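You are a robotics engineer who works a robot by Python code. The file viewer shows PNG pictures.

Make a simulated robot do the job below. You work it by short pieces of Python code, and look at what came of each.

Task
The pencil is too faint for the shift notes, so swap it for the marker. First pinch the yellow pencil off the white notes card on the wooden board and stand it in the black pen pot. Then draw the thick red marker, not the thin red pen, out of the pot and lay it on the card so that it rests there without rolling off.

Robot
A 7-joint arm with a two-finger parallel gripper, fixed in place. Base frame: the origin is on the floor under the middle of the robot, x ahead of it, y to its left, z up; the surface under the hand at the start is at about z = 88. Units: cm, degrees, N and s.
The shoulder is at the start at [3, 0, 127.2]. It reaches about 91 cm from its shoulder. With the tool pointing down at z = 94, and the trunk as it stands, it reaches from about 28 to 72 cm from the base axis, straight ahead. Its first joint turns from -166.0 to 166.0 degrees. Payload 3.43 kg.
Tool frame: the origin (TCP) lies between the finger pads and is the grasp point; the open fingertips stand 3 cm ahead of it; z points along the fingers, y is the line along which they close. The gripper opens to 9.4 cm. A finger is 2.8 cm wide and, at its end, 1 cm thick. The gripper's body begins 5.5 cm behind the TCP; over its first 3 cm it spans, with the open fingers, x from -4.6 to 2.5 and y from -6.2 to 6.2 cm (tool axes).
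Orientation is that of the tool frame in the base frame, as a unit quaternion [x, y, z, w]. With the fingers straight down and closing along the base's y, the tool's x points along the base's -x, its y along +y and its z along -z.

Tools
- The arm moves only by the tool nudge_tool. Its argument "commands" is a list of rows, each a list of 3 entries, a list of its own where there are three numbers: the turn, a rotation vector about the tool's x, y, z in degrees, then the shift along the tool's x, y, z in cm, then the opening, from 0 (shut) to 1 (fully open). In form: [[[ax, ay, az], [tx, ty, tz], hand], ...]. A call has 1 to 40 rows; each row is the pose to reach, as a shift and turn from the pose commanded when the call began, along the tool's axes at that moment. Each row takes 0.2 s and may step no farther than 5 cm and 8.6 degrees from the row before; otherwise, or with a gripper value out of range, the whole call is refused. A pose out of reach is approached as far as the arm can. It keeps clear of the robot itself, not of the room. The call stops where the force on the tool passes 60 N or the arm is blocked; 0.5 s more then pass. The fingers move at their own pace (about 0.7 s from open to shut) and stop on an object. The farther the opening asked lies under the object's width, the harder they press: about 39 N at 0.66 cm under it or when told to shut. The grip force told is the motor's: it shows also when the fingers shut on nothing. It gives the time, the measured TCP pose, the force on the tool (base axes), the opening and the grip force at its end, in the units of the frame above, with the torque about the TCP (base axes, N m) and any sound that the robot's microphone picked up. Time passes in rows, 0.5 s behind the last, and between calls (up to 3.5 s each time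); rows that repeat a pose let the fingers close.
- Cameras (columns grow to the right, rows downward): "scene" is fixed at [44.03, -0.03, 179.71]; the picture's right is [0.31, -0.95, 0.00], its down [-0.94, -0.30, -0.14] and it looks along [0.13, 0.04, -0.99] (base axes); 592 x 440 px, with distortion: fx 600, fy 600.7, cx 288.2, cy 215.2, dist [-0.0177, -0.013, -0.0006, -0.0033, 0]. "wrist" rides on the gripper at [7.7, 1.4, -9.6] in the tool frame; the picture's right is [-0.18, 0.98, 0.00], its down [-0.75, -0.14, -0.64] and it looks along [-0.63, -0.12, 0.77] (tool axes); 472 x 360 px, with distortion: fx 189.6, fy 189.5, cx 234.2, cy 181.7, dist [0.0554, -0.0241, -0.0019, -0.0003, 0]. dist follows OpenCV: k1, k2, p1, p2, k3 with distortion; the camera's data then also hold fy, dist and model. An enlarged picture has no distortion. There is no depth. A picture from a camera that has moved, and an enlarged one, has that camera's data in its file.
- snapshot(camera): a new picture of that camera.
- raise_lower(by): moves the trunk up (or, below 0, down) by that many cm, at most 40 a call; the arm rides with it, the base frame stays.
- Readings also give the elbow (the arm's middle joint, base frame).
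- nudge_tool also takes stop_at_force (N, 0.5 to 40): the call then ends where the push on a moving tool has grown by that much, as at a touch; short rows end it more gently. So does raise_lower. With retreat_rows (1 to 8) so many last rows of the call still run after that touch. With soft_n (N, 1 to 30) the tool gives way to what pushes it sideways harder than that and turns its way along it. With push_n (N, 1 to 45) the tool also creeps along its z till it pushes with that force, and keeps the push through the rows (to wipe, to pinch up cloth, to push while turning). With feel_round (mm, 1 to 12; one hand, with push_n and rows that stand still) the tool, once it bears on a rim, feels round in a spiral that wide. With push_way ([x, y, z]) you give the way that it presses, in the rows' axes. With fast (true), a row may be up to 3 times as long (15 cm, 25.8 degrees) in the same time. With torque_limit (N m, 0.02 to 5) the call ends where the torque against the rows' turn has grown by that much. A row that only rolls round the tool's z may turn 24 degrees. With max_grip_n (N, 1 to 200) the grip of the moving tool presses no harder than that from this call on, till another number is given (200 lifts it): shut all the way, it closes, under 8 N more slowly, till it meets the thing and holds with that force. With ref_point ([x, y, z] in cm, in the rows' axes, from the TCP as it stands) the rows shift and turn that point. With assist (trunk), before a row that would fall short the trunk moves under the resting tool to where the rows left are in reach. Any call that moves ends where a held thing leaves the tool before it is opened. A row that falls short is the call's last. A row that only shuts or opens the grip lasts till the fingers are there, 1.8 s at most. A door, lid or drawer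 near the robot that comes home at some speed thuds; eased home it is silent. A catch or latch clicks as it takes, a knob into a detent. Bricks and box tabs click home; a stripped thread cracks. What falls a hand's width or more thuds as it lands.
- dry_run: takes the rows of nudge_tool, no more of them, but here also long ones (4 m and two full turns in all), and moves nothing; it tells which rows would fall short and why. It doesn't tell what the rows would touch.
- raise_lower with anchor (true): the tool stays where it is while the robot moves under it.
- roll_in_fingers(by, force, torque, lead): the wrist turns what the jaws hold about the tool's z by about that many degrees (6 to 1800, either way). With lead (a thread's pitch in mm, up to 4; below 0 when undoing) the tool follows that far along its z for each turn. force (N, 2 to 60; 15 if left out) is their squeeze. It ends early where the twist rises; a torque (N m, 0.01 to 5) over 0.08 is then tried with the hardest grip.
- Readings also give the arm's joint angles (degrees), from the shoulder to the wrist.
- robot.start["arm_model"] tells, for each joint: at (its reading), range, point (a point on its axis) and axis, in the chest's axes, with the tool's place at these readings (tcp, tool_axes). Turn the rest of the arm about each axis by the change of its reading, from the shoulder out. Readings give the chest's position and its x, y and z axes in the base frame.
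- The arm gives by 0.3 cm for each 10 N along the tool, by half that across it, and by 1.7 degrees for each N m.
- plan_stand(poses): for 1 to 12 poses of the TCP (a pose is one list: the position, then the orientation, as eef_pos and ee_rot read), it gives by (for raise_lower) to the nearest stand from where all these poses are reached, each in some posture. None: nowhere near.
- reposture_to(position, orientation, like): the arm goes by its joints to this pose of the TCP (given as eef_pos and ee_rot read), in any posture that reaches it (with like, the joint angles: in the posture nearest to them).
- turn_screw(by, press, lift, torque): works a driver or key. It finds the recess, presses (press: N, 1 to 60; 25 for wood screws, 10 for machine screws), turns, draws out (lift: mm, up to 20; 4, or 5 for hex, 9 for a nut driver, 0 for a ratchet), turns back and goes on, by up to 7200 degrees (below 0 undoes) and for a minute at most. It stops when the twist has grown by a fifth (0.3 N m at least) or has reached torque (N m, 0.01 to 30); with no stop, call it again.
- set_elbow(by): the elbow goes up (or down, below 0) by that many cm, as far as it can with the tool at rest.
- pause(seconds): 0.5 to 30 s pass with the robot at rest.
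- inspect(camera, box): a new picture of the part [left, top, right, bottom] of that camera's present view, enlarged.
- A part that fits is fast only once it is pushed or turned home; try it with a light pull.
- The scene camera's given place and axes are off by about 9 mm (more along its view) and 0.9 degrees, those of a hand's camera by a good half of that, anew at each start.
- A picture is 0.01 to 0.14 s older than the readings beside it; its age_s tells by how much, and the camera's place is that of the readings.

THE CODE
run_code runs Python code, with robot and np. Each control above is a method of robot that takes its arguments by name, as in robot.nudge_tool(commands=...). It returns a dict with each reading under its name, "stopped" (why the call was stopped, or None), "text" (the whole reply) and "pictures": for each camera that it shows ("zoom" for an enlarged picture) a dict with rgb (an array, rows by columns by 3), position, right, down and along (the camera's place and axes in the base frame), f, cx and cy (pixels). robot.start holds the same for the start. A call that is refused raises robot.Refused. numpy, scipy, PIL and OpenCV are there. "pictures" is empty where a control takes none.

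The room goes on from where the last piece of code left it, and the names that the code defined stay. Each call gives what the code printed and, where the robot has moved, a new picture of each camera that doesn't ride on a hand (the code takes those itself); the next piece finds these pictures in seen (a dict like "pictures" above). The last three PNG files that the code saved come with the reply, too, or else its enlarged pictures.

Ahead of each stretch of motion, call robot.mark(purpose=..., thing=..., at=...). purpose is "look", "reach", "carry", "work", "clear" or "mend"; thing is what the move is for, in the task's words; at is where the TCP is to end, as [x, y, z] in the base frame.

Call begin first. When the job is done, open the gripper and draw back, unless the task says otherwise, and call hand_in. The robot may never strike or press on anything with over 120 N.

Request:
begin()

```text
The code runs in /workdir/runs/start0.
t: 0.0
eef_pos: [45.43, -12.17, 122.79]
ee_rot: [0.0, 1.0, 0.0, 0.0]
force: [0.3, 0.1, 0.2]
ft_torque: [0.01, -0.03, 0.0]
finger_gap: 9.39
grip_force: 0.1
joint angles: [7.3, 18.9, -10.6, 108.5, 4.3, 53.0, -19.8]
elbow: [18.02, -2.75, 160.55]
trunk travel left (down, up): [-28.2, 30.8]
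chest position: [0.04, 0.06, 127.26]
chest axes: [[1.0, -0.0002, -0.0002], [0.0002, 1.0, 0.0], [0.0002, 0.0, 1.0]]
at 0 s; pictures: scene
```

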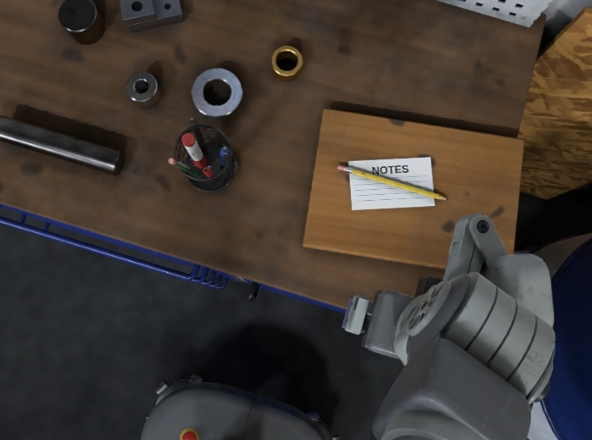

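```python
print(robot.start.keys())
print(robot.start['arm_model'])
from PIL import Image
import cv2
def save(p,name):
    Image.fromarray(np.asarray(p['rgb']).astype(np.uint8)).save(name)
a=robot.inspect(camera='scene',box=[150,105,270,205])
b=robot.inspect(camera='scene',box=[325,135,465,235])
w=robot.snapshot(camera='wrist')
for r in (a,b,w):
    print(r['text'])
    for k,p in r['pictures'].items():
        print(k,{kk:(vv if kk!='rgb' else vv.shape) for kk,vv in p.items()})
save(a['pictures']['zoom'],'a.png');save(b['pictures']['zoom'],'b.png');save(w['pictures']['wrist'],'w.png')
```

```text
dict_keys(['stopped', 'text', 't', 'eef_pos', 'ee_rot', 'force', 'ft_torque', 'finger_gap', 'grip_force', 'joint angles', 'elbow', 'trunk travel left (down, up)', 'chest position', 'chest axes', 'pictures', 'arm_model'])
{'at': [7.26, 18.85, -10.59, 108.52, 4.26, 53.0, -19.84], 'range': [[-164.0, 164.0], [-84.0, 118.0], [-147.0, 147.0], [2.0, 147.0], [-164.0, 164.0], [-115.0, 115.0], [-172.0, 172.0]], 'point': [[2.98, 0.0, -16.54], [2.97, 0.01, 0.02], [6.47, -0.44, 10.36], [18.01, -2.6, 33.28], [28.3, -6.02, 29.8], [45.46, -12.22, 16.06], [45.47, -12.22, 9.06]], 'axis': [[0.0002, 0.0, -1.0], [0.1264, 0.992, 0.0], [0.3203, -0.0408, 0.9464], [0.2967, 0.9531, -0.0593], [0.7513, -0.2713, -0.6016], [0.3397, 0.9405, 0.0001], [0.0003, 0.0, -1.0]], 'slides': [False, False, False, False, False, False, False], 'tcp': [45.47, -12.22, -4.44], 'tool_axes': [[-1.0, 0.0003, -0.0003], [0.0003, 1.0, 0.0], [0.0003, 0.0, -1.0]]}
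4.44 times; it has an f, cx and cy of its own
zoom {'position': array([ 4.4030e+01, -3.0000e-02,  1.7971e+02]), 'right': array([ 0.3073, -0.9516,  0.    ]), 'down': array([-0.942 , -0.3042, -0.1417]), 'along': array([ 0.1348,  0.0435, -0.9899]), 'f': 2666.7, 'cx': 642.8, 'cy': 489.0, 'age_s': 0.107, 'rgb': (444, 592, 3)}
4.20 times; it has an f, cx and cy of its own
zoom {'position': array([ 4.4030e+01, -3.0000e-02,  1.7971e+02]), 'right': array([ 0.3073, -0.9516,  0.    ]), 'down': array([-0.942 , -0.3042, -0.1417]), 'along': array([ 0.1348,  0.0435, -0.9899]), 'f': 2521.3, 'cx': -154.9, 'cy': 348.9, 'age_s': 0.107, 'rgb': (444, 592, 3)}
taken
wrist {'position': array([ 37.83, -10.81, 132.44]), 'right': array([1.840e-01, 9.829e-01, 4.000e-04]), 'down': array([ 0.7542, -0.1415,  0.6412]), 'along': array([ 0.6302, -0.1177, -0.7674]), 'f': 189.6, 'cx': 234.2, 'cy': 181.7, 'fy': 189.5, 'dist': array([ 0.0554, -0.0241, -0.0019, -0.0003,  0.    ]), 'model': 'radial', 'age_s': 0.037, 'rgb': (360, 472, 3)}
at 0 s; pictures: a.png, b.png, w.png
```

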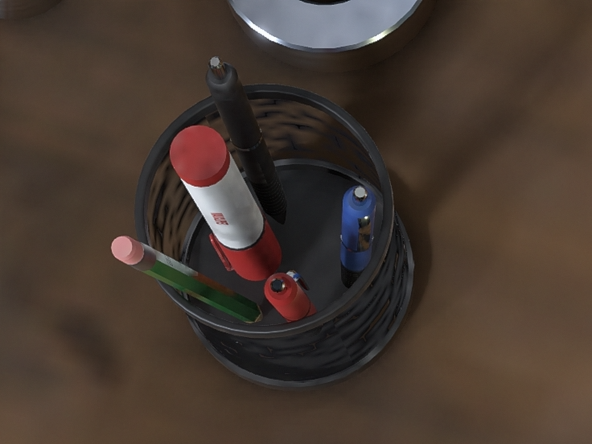

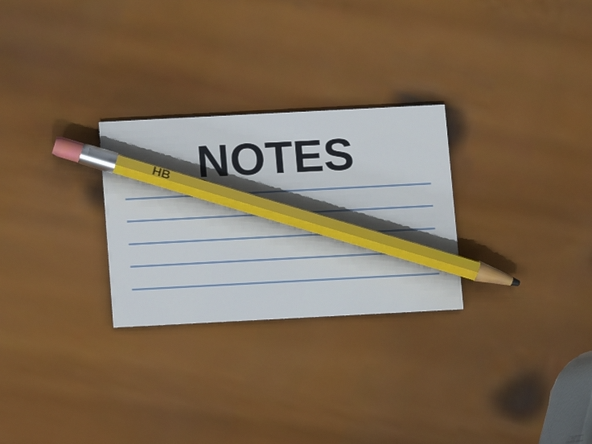

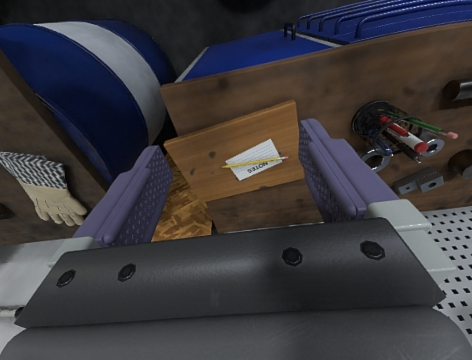

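```python
c=robot.inspect(camera='wrist',box=[345,85,465,175])
d=robot.inspect(camera='wrist',box=[215,130,295,190])
e=robot.inspect(camera='scene',box=[290,90,540,290])
for r in (c,d,e):
    print(r['text'])
    for k,p in r['pictures'].items():
        print(k,{kk:(vv if kk!='rgb' else vv.shape) for kk,vv in p.items()})
def saveup(p,name,s=2):
    im=Image.fromarray(np.asarray(p['rgb']).astype(np.uint8)); im=im.resize((im.width*s,im.height*s),Image.BICUBIC); im.save(name)
saveup(c['pictures']['zoom'],'a.png');saveup(d['pictures']['zoom'],'b.png');saveup(e['pictures']['zoom'],'w.png')
print({k:v for k,v in robot.start['pictures']['scene'].items() if k!='rgb'})
```

```text
4.04 times; it has an f, cx and cy of its own
zoom {'position': array([ 37.83, -10.81, 132.44]), 'right': array([1.840e-01, 9.829e-01, 4.000e-04]), 'down': array([ 0.7542, -0.1415,  0.6412]), 'along': array([ 0.6302, -0.1177, -0.7674]), 'f': 766.6, 'cx': -437.2, 'cy': 380.9, 'age_s': 0.037, 'rgb': (357, 472, 3)}
5.92 times; it has an f, cx and cy of its own
zoom {'position': array([ 37.83, -10.81, 132.44]), 'right': array([1.840e-01, 9.829e-01, 4.000e-04]), 'down': array([ 0.7542, -0.1415,  0.6412]), 'along': array([ 0.6302, -0.1177, -0.7674]), 'f': 1123.2, 'cx': 113.6, 'cy': 306.2, 'age_s': 0.037, 'rgb': (357, 472, 3)}
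2.21 times; it has an f, cx and cy of its own
zoom {'position': array([ 4.4030e+01, -3.0000e-02,  1.7971e+02]), 'right': array([ 0.3073, -0.9516,  0.    ]), 'down': array([-0.942 , -0.3042, -0.1417]), 'along': array([ 0.1348,  0.0435, -0.9899]), 'f': 1324.4, 'cx': 13.6, 'cy': 277.8, 'age_s': 0.107, 'rgb': (444, 592, 3)}
{'position': array([ 4.4030e+01, -3.0000e-02,  1.7971e+02]), 'right': array([ 0.3073, -0.9516,  0.    ]), 'down': array([-0.942 , -0.3042, -0.1417]), 'along': array([ 0.1348,  0.0435, -0.9899]), 'f': 600.0, 'cx': 288.2, 'cy': 215.2, 'fy': 600.7, 'dist': array([-0.0177, -0.013 , -0.0006, -0.0033,  0.    ]), 'model': 'radial', 'age_s': 0.107}
at 0 s; pictures: a.png, b.png, w.png
```

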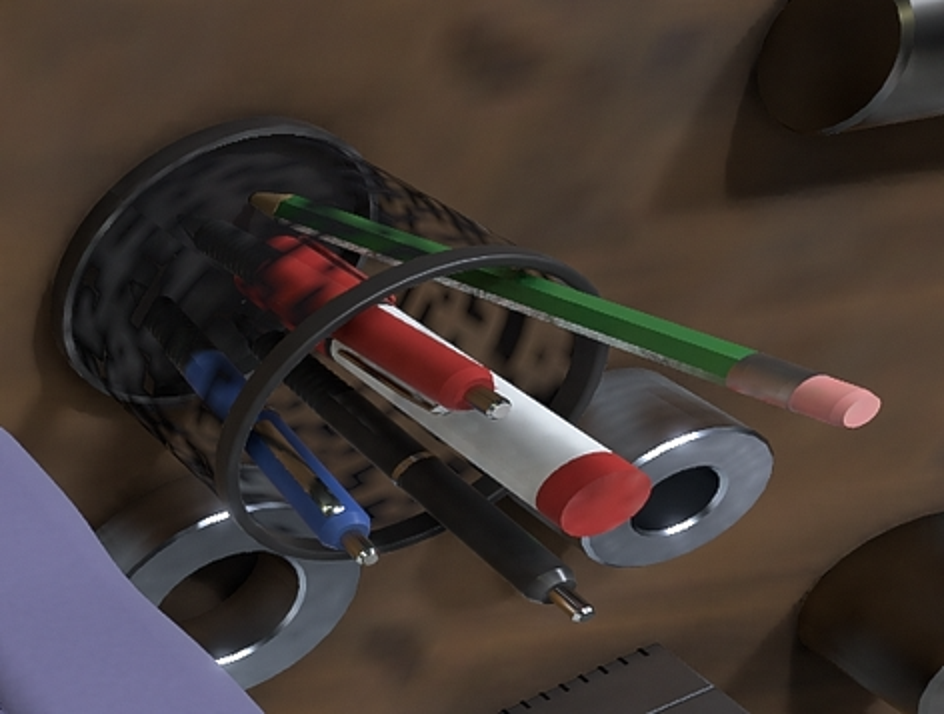

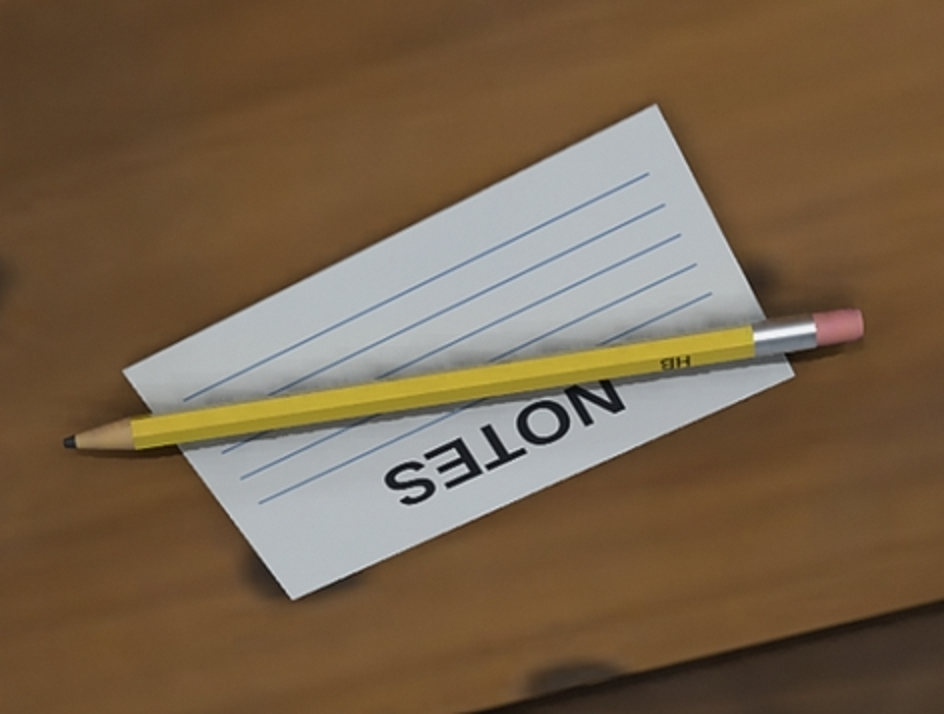

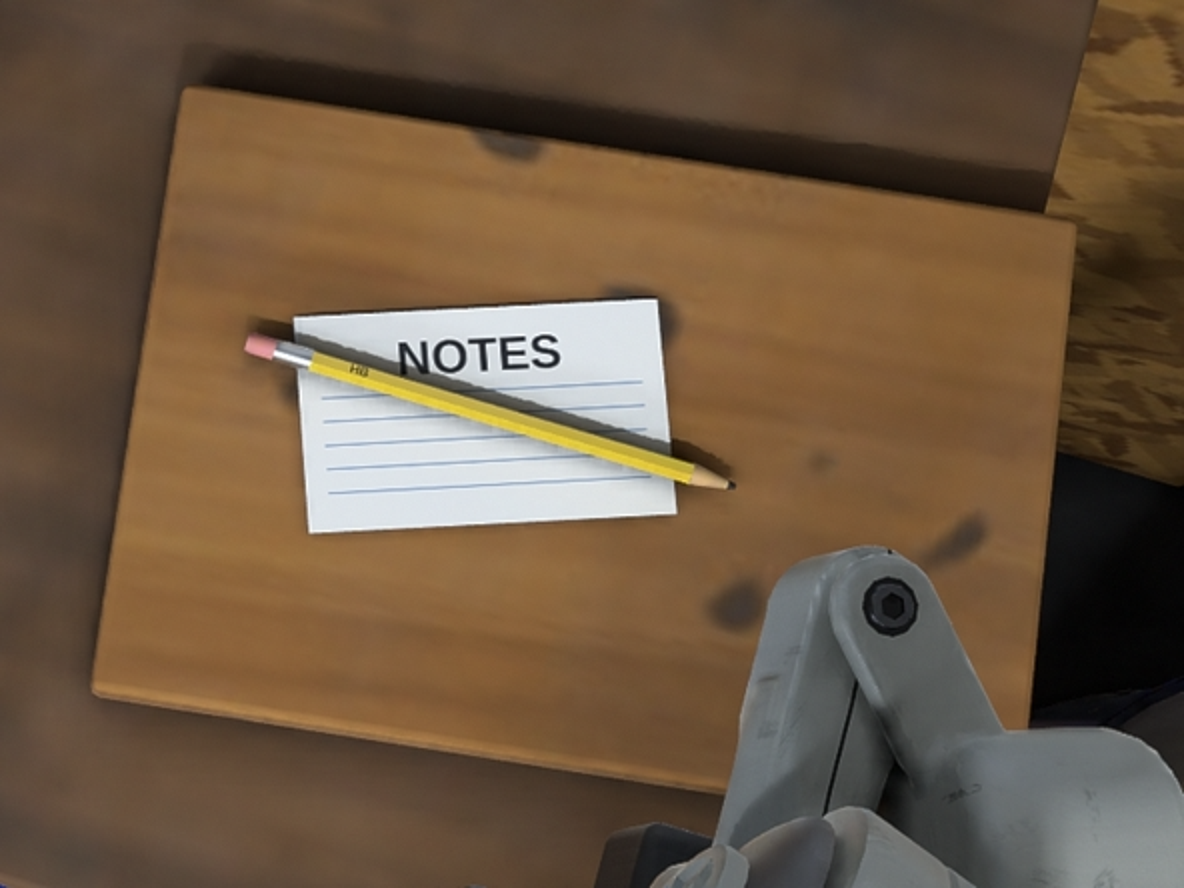

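```python
from scipy.spatial.transform import Rotation as R
np.set_printoptions(precision=2,suppress=True,linewidth=150)
def ray(p,uv,s=1):
    u=(uv[0]+0.5)/s-0.5; v=(uv[1]+0.5)/s-0.5
    if 'dist' in p:
        K=np.array([[p['f'],0,p['cx']],[0,p['fy'],p['cy']],[0,0,1]])
        x,y=cv2.undistortPoints(np.array([[[u,v]]],float),K,np.array(p['dist'])).ravel()
    else:
        x=(u-p['cx'])/p['f']; y=(v-p['cy'])/p['f']
    d=x*np.array(p['right'])+y*np.array(p['down'])+np.array(p['along'])
    return np.array(p['position'],float),d/np.linalg.norm(d)
def tri(*rays):
    A=np.zeros((3,3));B=np.zeros(3)
    for o,d in rays:
        M=np.eye(3)-np.outer(d,d);A+=M;B+=M@o
    X=np.linalg.solve(A,B)
    return X,[round(float(np.linalg.norm(np.cross(X-o,d))),2) for o,d in rays]
def atz(r,z):
    o,d=r; return o+d*(z-o[2])/d[2]
def proj(p,X):
    v=np.array(X)-p['position']
    x=v@p['right']/(v@p['along']);y=v@p['down']/(v@p['along'])
    return np.stack([p['cx']+p['f']*x,p['cy']+p['f']*y],-1)
A0=a['pictures']['zoom'];B0=b['pictures']['zoom'];C0=c['pictures']['zoom'];D0=d['pictures']['zoom'];E0=e['pictures']['zoom']
pts={'tip':((B0,(520,283),1),(D0,(63,442),2)),
'eraser':((B0,(54,147),1),(D0,(862,323),2)),
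'cTL':((B0,(99,122),1),(D0,(795,376),2)),
'cTR':((B0,(444,104),1),(D0,(293,600),2)),
'cBR':((B0,(463,309),1),(D0,(122,372),2)),
'cBL':((B0,(113,327),1),(D0,(657,103),2)),
'marker':((A0,(198,152),1),(C0,(605,502),2)),
'green':((A0,(122,247),1),(C0,(861,410),2)),
'black':((A0,(215,62),1),(C0,(583,614),2)),
'blue':((A0,(360,192),1),(C0,(368,558),2)),
'redpen':((A0,(277,285),1),(C0,(499,410),2)),
}
for k,v in pts.items():
    print(k,*tri(*[ray(*x) for x in v]))
```

```text
tip [ 65.58 -18.93  91.83] [0.77, 0.77]
eraser [65.59 -1.64 91.57] [0.7, 0.7]
cTL [67.07 -2.96 91.07] [0.73, 0.73]
cTR [ 71.2  -14.69  91.45] [0.82, 0.82]
cBR [ 64.17 -17.31  91.54] [0.76, 0.76]
cBL [60.13 -5.56 90.68] [0.64, 0.64]
marker [ 60.58  18.72 102.52] [0.58, 0.58]
green [ 56.54  19.03 106.13] [0.52, 0.52]
black [ 63.23  18.95 103.11] [0.64, 0.64]
blue [ 60.77  13.6  103.06] [0.59, 0.59]
redpen [ 57.37  15.08 103.04] [0.56, 0.56]
at 0 s; pictures: none, as the robot has not moved
```

```python
h=robot.inspect(camera='scene',box=[320,200,592,440])
f1=robot.inspect(camera='wrist',box=[60,130,220,260])
f2=robot.inspect(camera='wrist',box=[270,105,430,235])
saveup(h['pictures']['zoom'],'a.png');saveup(f1['pictures']['zoom'],'b.png');saveup(f2['pictures']['zoom'],'w.png')
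F1=f1['pictures']['zoom'];F2=f2['pictures']['zoom'];H0=h['pictures']['zoom']
```

```text
at 0 s; pictures: a.png, b.png, w.png
```

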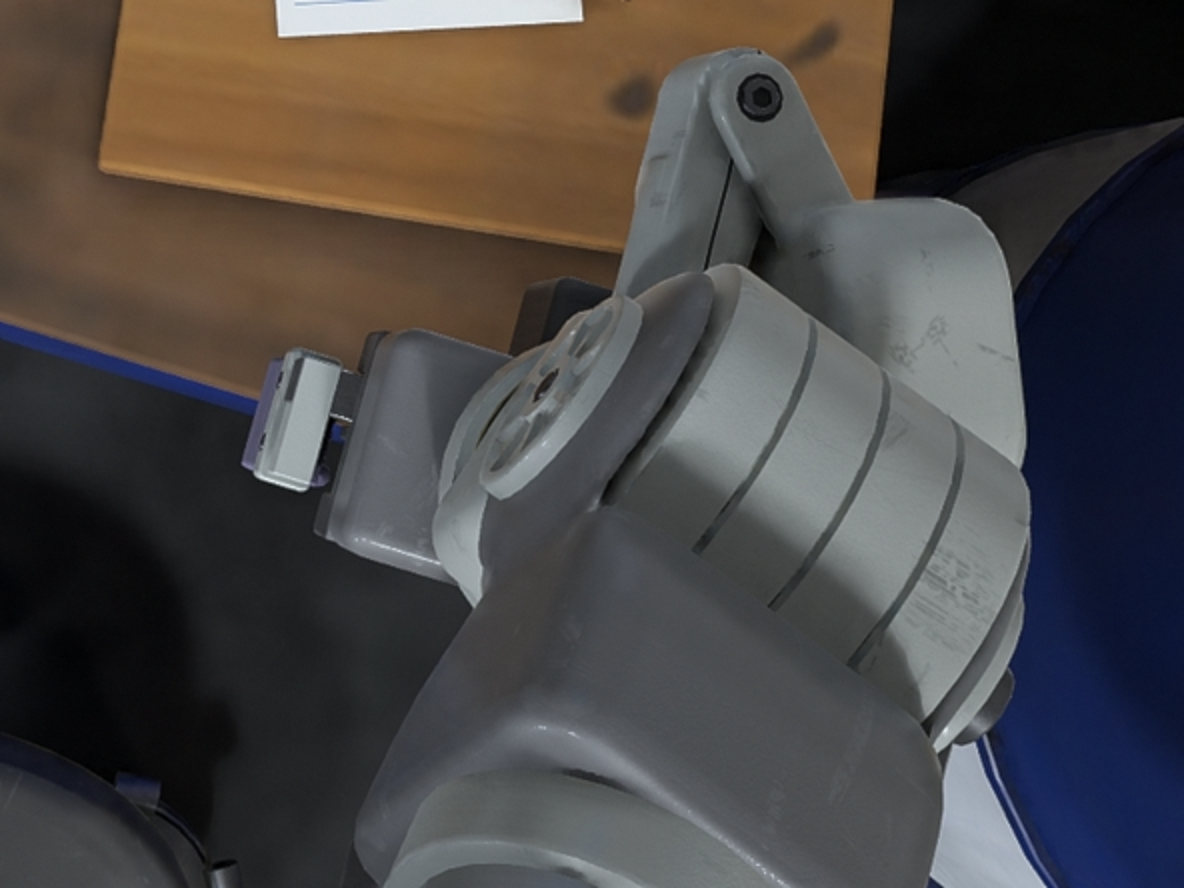

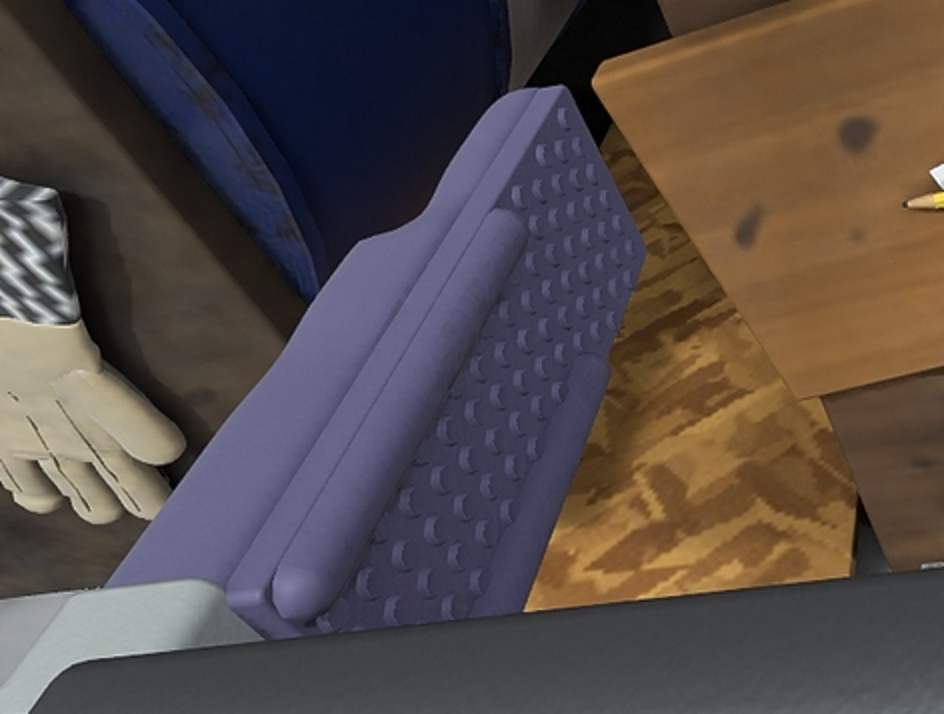

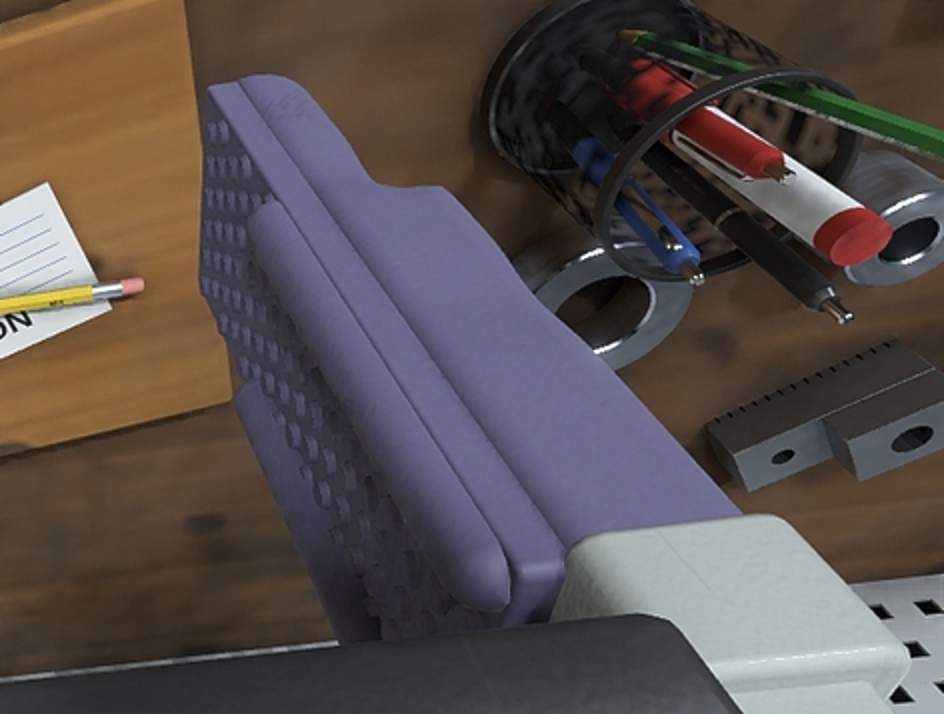

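```python
P0=np.array(robot.start['eef_pos']);R0=R.from_quat(robot.start['ee_rot'])
def ray_tool(p,uv,s,P,Rm):
    o,d=ray(p,uv,s); return Rm.inv().apply(o-P),Rm.inv().apply(d)
for nm,p,uv,y in [('L near',F1,(566,86),-4.7),('L far',F1,(647,252),-4.7),('L base',F1,(268,598),-4.7),('R near',F2,(208,87),4.7),('R far',F2,(201,290),4.7),('R base',F2,(512,570),4.7)]:
    o,dd=ray_tool(p,uv,2,P0,R0); print(nm,o+dd*(y-o[1])/dd[1], ' at z=3',o+dd*(3-o[2])/dd[2], 'at x=1.4',o+dd*(1.4-o[0])/dd[0])
for uv in [(183,87),(1076,222),(92,692)]:
    print(atz(ray(E0,uv,2),90))
for z in (88,89,90,91):
    q={k:atz(ray(*v[0]),z) for k,v in pts.items() if k[0] in 'cte'}
    q2={k:atz(ray(*v[1]),z) for k,v in pts.items() if k[0] in 'cte'}
    for qq in (q,q2):
        n=np.linalg.norm
        print(z,qq['tip'],qq['eraser'],np.array([n(qq['tip']-qq['eraser']),n(qq['cTL']-qq['cTR']),n(qq['cBL']-qq['cBR']),n(qq['cTL']-qq['cBL']),n(qq['cTR']-qq['cBR'])]))
```

```text
L near [ 2.34 -4.7   1.61]  at z=3 [ 1.7  -5.45  3.  ] at x=1.4 [ 1.4  -5.79  3.64]
L far [-0.23 -4.7   1.59]  at z=3 [-1.21 -5.46  3.  ] at x=1.4 [ 1.4  -3.44 -0.75]
L base [ 2.24 -4.7  -5.43]  at z=3 [ -8.46 -16.81   3.  ] at x=1.4 [ 1.4  -5.65 -4.77]
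R near [1.87 4.7  2.6 ]  at z=3 [1.68 4.81 3.  ] at x=1.4 [1.4  4.97 3.6 ]
R far [-1.06  4.7   2.6 ]  at z=3 [-1.34  4.81  3.  ] at x=1.4 [ 1.4   3.75 -0.88]
R base [ 1.71  4.7  -4.99]  at z=3 [-8.39 10.42  3.  ] at x=1.4 [ 1.4   4.87 -4.74]
[73.75  3.84 90.  ]
[ 78.66 -27.23  90.  ]
[52.48  0.4  90.  ]
88 [ 66.5  -18.93  88.  ] [66.12 -1.06 88.  ] [17.88 12.88 12.92  7.73  7.75]
88 [ 68.28 -20.56  88.  ] [68.4 -1.5 88. ] [19.06 13.63 13.71  8.21  8.15]
89 [ 66.26 -18.73  89.  ] [65.88 -1.05 89.  ] [17.68 12.74 12.78  7.64  7.66]
89 [ 67.6  -20.34  89.  ] [67.72 -1.71 89.  ] [18.63 13.32 13.4   8.02  7.96]
90 [ 66.01 -18.52  90.  ] [65.64 -1.04 90.  ] [17.49 12.6  12.64  7.56  7.58]
90 [ 66.91 -20.12  90.  ] [67.03 -1.92 90.  ] [18.2  13.02 13.09  7.84  7.78]
91 [ 65.77 -18.31  91.  ] [65.4  -1.03 91.  ] [17.29 12.46 12.49  7.48  7.49]
91 [ 66.23 -19.9   91.  ] [66.34 -2.13 91.  ] [17.77 12.71 12.78  7.65  7.6 ]
at 0 s; pictures: none, as the robot has not moved
```

```python
from scipy.spatial.transform import Slerp
from scipy.interpolate import CubicSpline, PchipInterpolator
CMD=[P0.copy(),R0]
def frame(z,y):
    z=np.array(z,float);z/=np.linalg.norm(z);y=np.array(y,float);y-=z*(y@z);y/=np.linalg.norm(y)
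    return R.from_matrix(np.stack([np.cross(y,z),y,z],1))
def rows_of(poses,cmd=None):
    Pc,Rc=cmd or CMD
    return [[np.degrees((Rc.inv()*Rr).as_rotvec()).tolist(),Rc.inv().apply(np.array(P)-Pc).tolist(),float(g)] for P,Rr,g in poses]
def timed(fn,vmax=3.5,wmax=7.0,ramp=0.25,nmin=3):
    # fn(s)->(P,R,g), s in 0..1 ; smooth start and stop
    S=np.linspace(0,1,201);ps=[fn(s) for s in S]
    c=[max(np.linalg.norm(ps[i+1][0]-ps[i][0])/vmax,np.degrees((ps[i][1].inv()*ps[i+1][1]).magnitude())/wmax,1e-6) for i in range(200)]
    C=np.r_[0,np.cumsum(c)]
    n=max(nmin,int(np.ceil(C[-1]/(1-ramp))))
    T=np.linspace(0,1,401);v=np.minimum(1,np.minimum(T,1-T)/ramp);v=0.5-0.5*np.cos(np.pi*v);X=np.r_[0,np.cumsum((v[1:]+v[:-1])/2)];X/=X[-1]
    return [fn(float(np.interp(np.interp((i+1)/n,T,X)*C[-1],C,S))) for i in range(n)]
def bez(Pts,s):
    Q=[np.array(p,float) for p in Pts]
    while len(Q)>1: Q=[(1-s)*Q[i]+s*Q[i+1] for i in range(len(Q)-1)]
    return Q[0]
def rint(Ra,Rb,s): return Ra*R.from_rotvec((Ra.inv()*Rb).as_rotvec()*s)
def ss(s,a,b):
    t=np.clip((s-a)/(b-a),0,1);return t*t*(3-2*t)
LAST=None
def go(poses,**kw):
    global LAST
    r=robot.nudge_tool(commands=rows_of(poses),**kw);LAST=r
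    if r['stopped']: CMD[0]=np.array(r['eef_pos']);CMD[1]=R.from_quat(r['ee_rot'])
    else: CMD[0]=np.array(poses[-1][0],float);CMD[1]=poses[-1][1]
    print(r['text']);return r
Rg=frame([0,0,-1],[1,0,0])
for yaw in (0,-20,-40):
  for al in (0,):
    Rp=R.from_euler('z',yaw,degrees=True)*R.from_euler('x',90,degrees=True)*Rg
    zz=Rp.apply([0,0,1])
    pp=np.array([62,15,0])-2.6*zz
    print(yaw,robot.dry_run(commands=rows_of([([66,-4.5,102],Rg,.4),([66,-4.5,93],Rg,.4),([66,-4.5,102],Rg,.4),(pp+[0,0,121],Rp,.4),(pp+[0,0,104],Rp,.4)]))['text'])
```

```text
0 every row is in reach
-20 every row is in reach
-40 every row is in reach
at 0 s; pictures: scene
```

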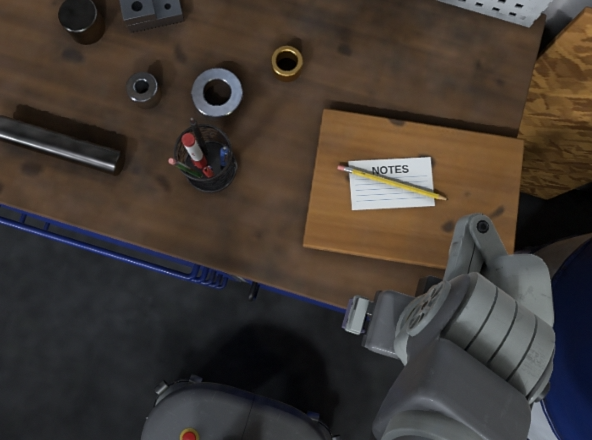

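```python
Pa=np.array([66.0,-4.7,100.5])
robot.mark(purpose='reach',thing='yellow pencil',at=Pa.tolist())
poses=timed(lambda s:(bez([P0,[60,-6.5,118],Pa+[0,0,9],Pa],s),rint(R0,Rg,ss(s,-0.15,0.95)*1/(1-ss(0,-0.15,0.95))-ss(0,-0.15,0.95)/(1-ss(0,-0.15,0.95))),1-0.65*ss(s,0.1,0.8)))
print(len(poses))
r=go(poses)
def zoom(cam,box): return robot.inspect(camera=cam,box=[int(round(x)) for x in box])['pictures']['zoom']
W1=robot.snapshot(camera='wrist')['pictures']['wrist']
P1=np.array(r['eef_pos']);R1=R.from_quat(r['ee_rot'])
saveup(W1,'w.png')
print({k:v for k,v in W1.items() if k!='rgb'})
```

```text
19
t: 4.2
eef_pos: [66.04, -4.84, 100.4]
ee_rot: [0.705, 0.709, 0.002, -0.001]
force: [-0.2, 0.3, -0.3]
ft_torque: [0.01, -0.01, -0.01]
finger_gap: 3.33
grip_force: 0.2
joint angles: [-6.8, 67.6, -22.8, 63.0, 26.5, 54.0, 71.2]
elbow: [37.86, 2.79, 138.0]
joints allow a turn about the tool's z of: [110.0, -280.0]
trunk travel left (down, up): [-28.2, 30.8]
chest position: [0.05, 0.07, 127.26]
chest axes: [[1.0, 0.0, -0.0003], [0.0, 1.0, 0.0], [0.0003, 0.0, 1.0]]
{'position': array([ 67.57,   2.65, 110.15]), 'right': array([ 0.98, -0.18,  0.  ]), 'down': array([-0.14, -0.76,  0.64]), 'along': array([-0.11, -0.63, -0.77]), 'f': 189.6, 'cx': 234.2, 'cy': 181.7, 'fy': 189.5, 'dist': array([ 0.06, -0.02, -0.  , -0.  ,  0.  ]), 'model': 'radial', 'age_s': 0.044}
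at 4 s; pictures: scene, w.png
```

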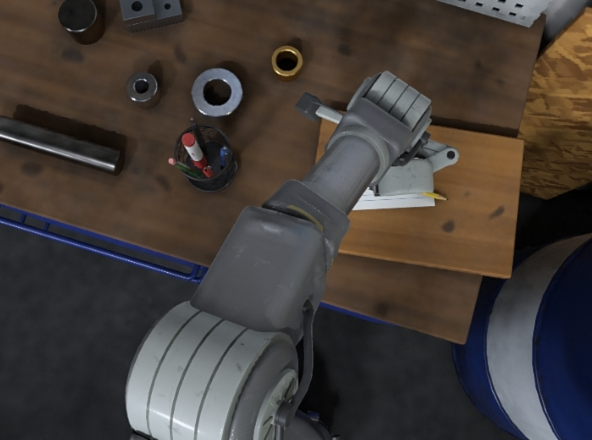

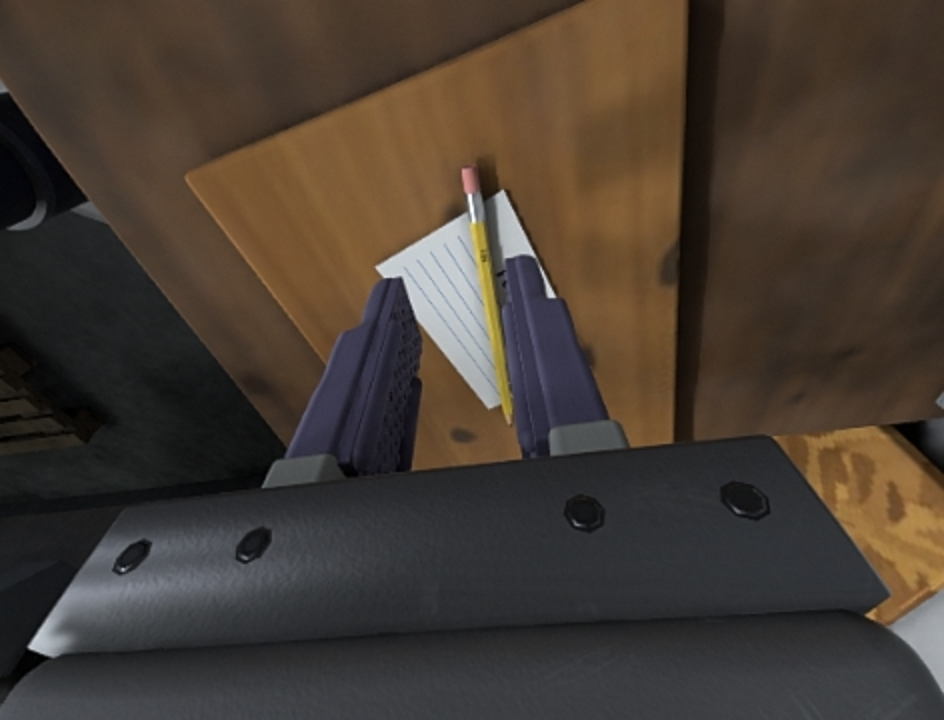

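```python
S0=robot.start['pictures']['scene']
print(tri(ray_tool(S0,(483,226),1,P0,R0),ray_tool(S0,(451,156),1,P1,R1)))
Z1=zoom('wrist',[180,72,290,155]);Z2=zoom('wrist',[185,135,295,218]);Z3=zoom('scene',[280,60,480,220])
saveup(Z1,'a.png');saveup(Z2,'b.png');saveup(Z3,'w.png')
```

```text
(array([ -8.32,  -0.34, -11.47]), [0.26, 0.26])
at 4 s; pictures: a.png, b.png, w.png
```

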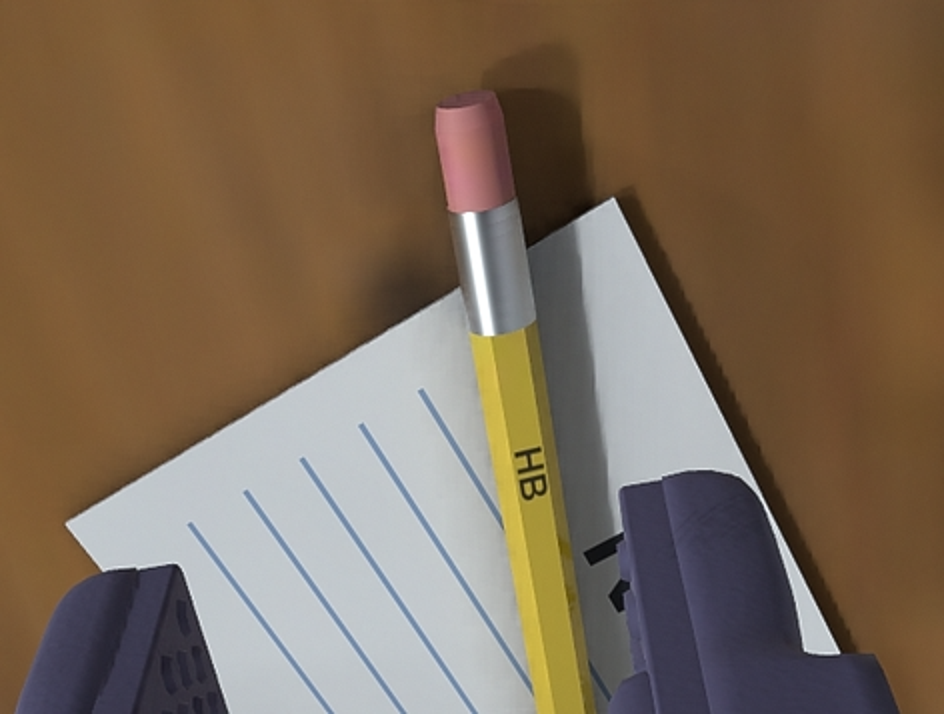

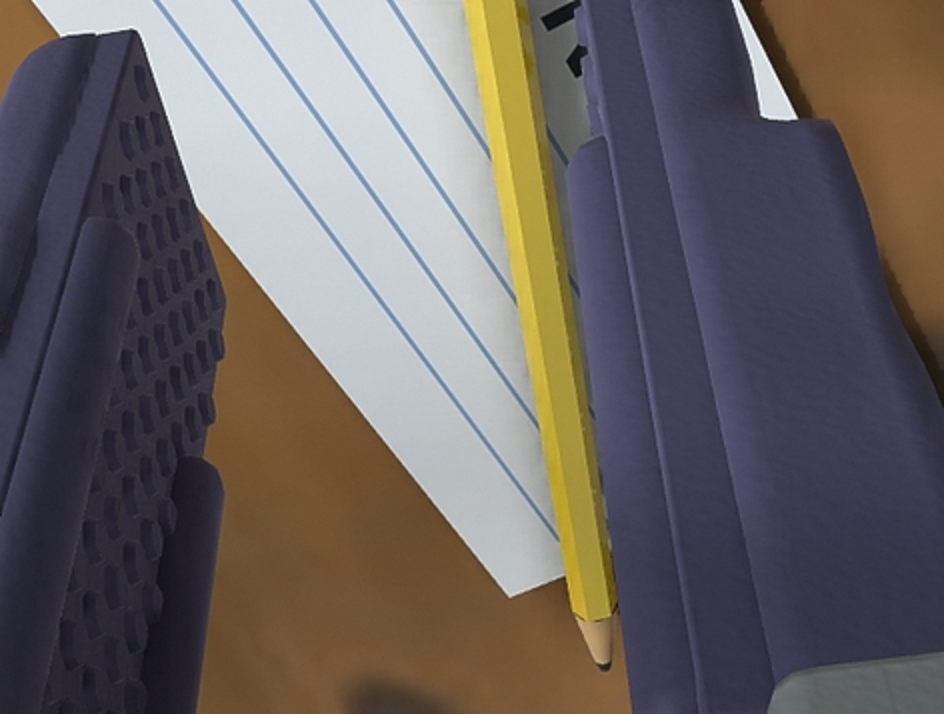

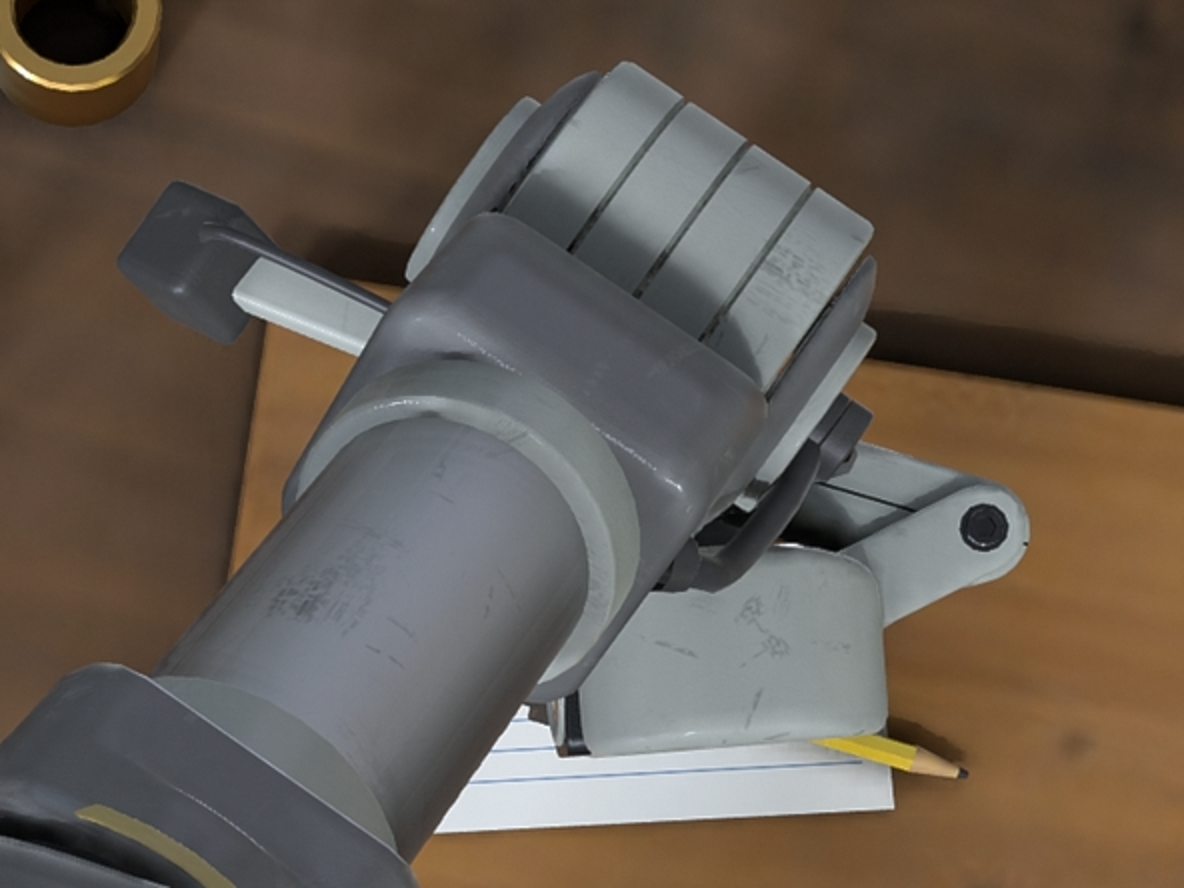

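```python
from scipy.optimize import least_squares
# obs: (name, picture, uv, scale, tool pose or None for scene, pose if point is fixed to the tool, sigma in rad)
OBS=[]
T0=(P0,R0);T1=(P1,R1)
def ob(n,p,uv,s,T,fix=None,k=1): OBS.append((n,p,uv,s,T,fix,k*(0.0006 if T is None else 0.0015)))
for k,v in pts.items():
    ob(k,*v[0],None);ob(k,*v[1],T0)
ob('eraser',Z1,(466,99),2,T1);ob('cTL',Z1,(615,197),2,T1);ob('cBL',Z1,(65,523),2,T1);ob('cBR',Z2,(510,598),2,T1);ob('tip',Z2,(604,669),2,T1)
for i,(u0,u1,u2) in enumerate([((125,199),(712,293),(421,390)),((127,221),(697,264),(361,424)),((129,244),(681,235),(302,458)),((130.5,267),(665,204),(246,491)),((132,290),(649,173),(190,523))]):
    ob('l%d'%i,B0,u0,1,None);ob('l%d'%i,D0,u1,2,T0);ob('l%d'%i,Z1,u2,2,T1)
ob('bolt',H0,(760,97),2,None,T0,2);ob('bolt',Z3,(984,527),2,None,T1,2)
ob('bBL',E0,(94,690),2,None,k=3);ob('bBL',W1,(187,177),2,T1,k=3)
FING=[(F1,(566,86),T0,9.39,1,-1),(F1,(647,252),T0,9.39,-1,-1),(F2,(208,87),T0,9.39,1,1),(F2,(201,290),T0,9.39,-1,1),
      (Z1,(178,565),T1,3.33,1,-1),(Z1,(620,488),T1,3.33,1,1),(Z2,(227,300),T1,3.33,-1,-1)]
CAL=np.zeros(12)
def cray(p,uv,s,T,cal=None):
    cal=CAL if cal is None else cal
    o,d=ray(p,uv,s);return cor(o,d,T,cal)
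def cor(o,d,T,cal):
    if T is None: return o+cal[0:3],R.from_rotvec(cal[3:6]).apply(d)
    return o+T[1].apply(cal[6:9]),R.from_rotvec(T[1].apply(cal[9:12])).apply(d)
def cpic(p,T):
    q=dict(p)
    for k in ('right','down','along'): q['position'],q[k]=cor(np.array(p['position']),np.array(p[k]),T,CAL)
    return q
EXTRA=[]
def BA():
    global CAL,PT
    names=sorted({o[0] for o in OBS});raw=[ray(*o[1:4]) for o in OBS];fr=[ray(f[0],f[1],2) for f in FING]
    X0=[]
    for n in names:
        rr=[(r if o[5] is None else (o[5][1].inv().apply(r[0]-o[5][0]),o[5][1].inv().apply(r[1]))) for o,r in zip(OBS,raw) if o[0]==n]
        X0.append(tri(*rr)[0])
    def res(x):
        cal=x[:12];fw,fy,fz=x[12:15];X=dict(zip(names,x[15:].reshape(-1,3)))
        out=[cal[0:3]/[.55,.55,.9],cal[3:6]/np.radians(.6),cal[6:9]/.35,cal[9:12]/np.radians(.35),[(fw-1.4)/.1,(fy-.15)/.2,(fz-3)/.12]]
        for o,r in zip(OBS,raw):
            oo,d=cor(*r,o[4],cal);Y=X[o[0]]
            if o[5] is not None: Y=o[5][0]+o[5][1].apply(Y)
            v=Y-oo;out.append((v/np.linalg.norm(v)-d)/o[6])
        for f,r in zip(FING,fr):
            oo,d=cor(*r,f[2],cal);Y=f[2][0]+f[2][1].apply([f[4]*fw,f[5]*(f[3]/2+fy),fz]);v=Y-oo;out.append((v/np.linalg.norm(v)-d)/.004)
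        for e in EXTRA: out.append(e(X))
        return np.concatenate(out)
    s=least_squares(res,np.r_[np.zeros(12),1.4,.15,3,np.ravel(X0)])
    CAL=s.x[:12];PT=dict(zip(names,s.x[15:].reshape(-1,3)));sd=np.sqrt(np.diag(np.linalg.inv(s.jac.T@s.jac)))
    print('cost',s.cost,len(s.fun),'scene',CAL[:3],np.degrees(CAL[3:6]),'wrist',CAL[6:9],np.degrees(CAL[9:]),'finger',s.x[12:15])
    for i,n in enumerate(names): print(n,PT[n],sd[15+3*i:18+3*i])
    rs=np.linalg.norm(s.fun[15:15+3*len(OBS)].reshape(-1,3),axis=1);print([(o[0],round(x,1)) for o,x in zip(OBS,rs) if x>2])
EXTRA.append(lambda X:np.array([X[k][2]-X['cTL'][2] for k in ['cTR','cBL','cBR','l0','l1','l2','l3','l4']])/.03)
BA()
```

```text
cost 26.099431857654196 182 scene [ 0.25 -0.18  1.18] [-0.35 -0.56 -0.97] wrist [-0.49  0.13  0.79] [ 0.2  -0.56 -0.18] finger [1.38 0.1  2.93]
bBL [53.85 -0.58 89.81] [0.17 0.12 0.3 ]
black [ 64.61  18.89 102.25] [0.15 0.17 0.29]
blue [ 62.    13.41 102.32] [0.13 0.14 0.26]
bolt [ -8.49  -0.28 -15.18] [0.08 0.12 0.58]
cBL [61.16 -6.09 90.46] [0.06 0.07 0.19]
cBR [ 65.54 -18.14  90.48] [0.05 0.09 0.19]
cTL [68.37 -3.48 90.46] [0.04 0.06 0.19]
cTR [ 72.75 -15.47  90.46] [0.08 0.09 0.19]
eraser [66.94 -2.15 90.78] [0.04 0.07 0.24]
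green [ 57.74  18.99 105.29] [0.14 0.18 0.26]
l0 [65.86 -5.21 90.46] [0.04 0.07 0.19]
l1 [65.08 -5.49 90.46] [0.05 0.07 0.19]
l2 [64.28 -5.79 90.46] [0.05 0.07 0.19]
l3 [63.49 -6.08 90.46] [0.05 0.07 0.19]
l4 [62.69 -6.37 90.46] [0.05 0.07 0.19]
marker [ 61.89  18.64 101.69] [0.14 0.17 0.29]
redpen [ 58.54  14.91 102.3 ] [0.13 0.15 0.26]
tip [ 66.93 -19.75  90.92] [0.06 0.09 0.2 ]
[]
at 4 s; pictures: none, as the robot has not moved
```

```python
off=CMD[0]-P1
G=np.array([66.93,-5.45,93.5])
robot.mark(purpose='reach',thing='yellow pencil',at=G.tolist())
Pc=CMD[0].copy();Gc=G+off
poses=timed(lambda s:(bez([Pc,[Gc[0],Gc[1],97.5],[Gc[0],Gc[1],96],[Gc[0],Gc[1],94.2]],s),Rg,0.35-0.1*s),vmax=0.6,ramp=0.12)
poses+=[(np.array([Gc[0],Gc[1],z]),Rg,0.25) for z in np.arange(94.1,92.9,-0.08)]
print(len(poses))
r=go(poses,stop_at_force=2.0)
P2=np.array(r['eef_pos']);R2=R.from_quat(r['ee_rot']);T2=(P2,R2)
Z4=zoom('wrist',[150,70,310,200]);saveup(Z4,'a.png')
```

```text
28
t: 9.8
eef_pos: [66.95, -5.38, 93.42]
ee_rot: [0.708, 0.706, 0.001, -0.001]
force: [-1.2, -0.1, 1.8]
ft_torque: [-0.01, 0.01, -0.01]
finger_gap: 2.45
grip_force: 0.0
joint angles: [-4.8, 77.1, -21.7, 54.9, 27.2, 52.3, 72.4]
elbow: [39.28, 1.58, 132.15]
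joints allow a turn about the tool's z of: [110.0, -280.0]
trunk travel left (down, up): [-28.2, 30.8]
chest position: [0.03, 0.07, 127.26]
chest axes: [[1.0, -0.0001, -0.0002], [0.0001, 1.0, 0.0], [0.0002, 0.0, 1.0]]
stopped in row 24: the force on the tool changed by as much as was asked; the commanded pose now lies on the row's line, as far along as the tool got
at 10 s; pictures: scene, a.png
```

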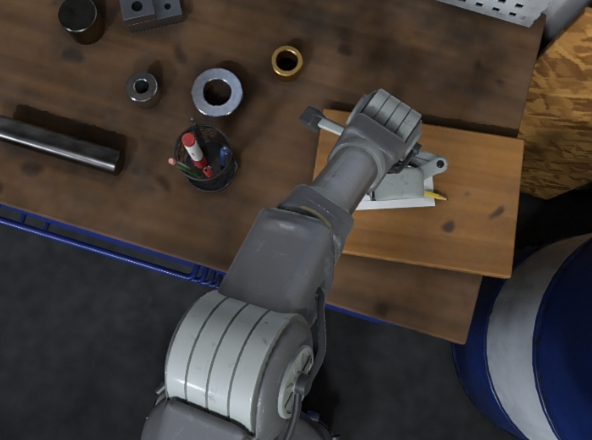

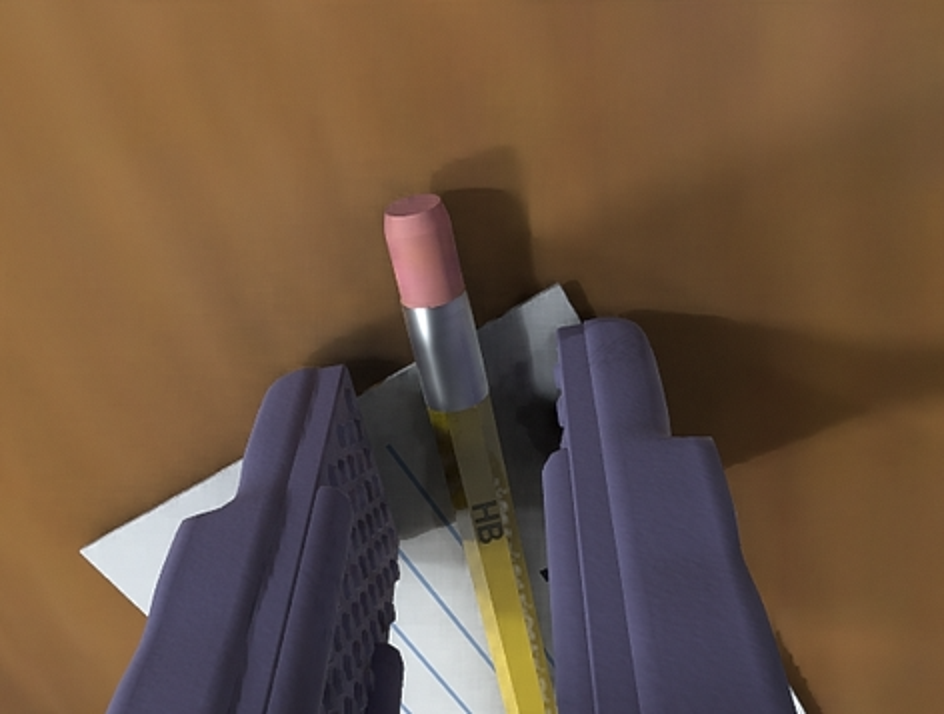

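```python
ob('eraser',Z4,(413,204),2,T2,k=2);ob('cTL',Z4,(559,284),2,T2);ob('cBL',Z4,(79,551),2,T2);ob('l0',Z4,(388,446),2,T2)
FING+= [(Z4,(344,365),T2,2.45,1,-1),(Z4,(557,327),T2,2.45,1,1)]
EXTRA.append(lambda X:np.array([X['cTL'][2]-90.45])/.08)
BA()
A1=zoom('scene',[160,112,250,197]);saveup(A1,'a.png')
C1=zoom('wrist',[348,95,428,160]);saveup(C1,'b.png')
C2=zoom('wrist',[372,108,462,170]);saveup(C2,'w.png')
```

```text
cost 29.88598002597029 201 scene [ 0.26 -0.21  1.1 ] [-0.4  -0.54 -0.81] wrist [-0.55  0.18  0.82] [ 0.4  -0.49 -0.3 ] finger [1.37 0.08 2.88]
bBL [53.82 -0.65 89.81] [0.15 0.11 0.27]
black [ 64.55  18.86 102.12] [0.14 0.16 0.2 ]
blue [ 61.95  13.36 102.22] [0.12 0.13 0.19]
bolt [ -8.5   -0.29 -15.22] [0.08 0.11 0.56]
cBL [61.13 -6.15 90.43] [0.04 0.05 0.07]
cBR [ 65.56 -18.18  90.44] [0.05 0.06 0.07]
cTL [68.33 -3.51 90.43] [0.03 0.05 0.07]
cTR [ 72.75 -15.5   90.43] [0.07 0.07 0.08]
eraser [66.92 -2.19 90.74] [0.03 0.05 0.12]
green [ 57.68  18.93 105.18] [0.13 0.16 0.19]
l0 [65.83 -5.26 90.44] [0.03 0.05 0.07]
l1 [65.06 -5.54 90.43] [0.03 0.05 0.07]
l2 [64.27 -5.84 90.43] [0.03 0.05 0.07]
l3 [63.48 -6.14 90.43] [0.04 0.05 0.07]
l4 [62.68 -6.42 90.43] [0.04 0.05 0.07]
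marker [ 61.82  18.59 101.56] [0.13 0.16 0.21]
redpen [ 58.49  14.85 102.2 ] [0.12 0.14 0.19]
tip [ 66.95 -19.79  90.88] [0.05 0.07 0.11]
[]
at 10 s; pictures: a.png, b.png, w.png
```

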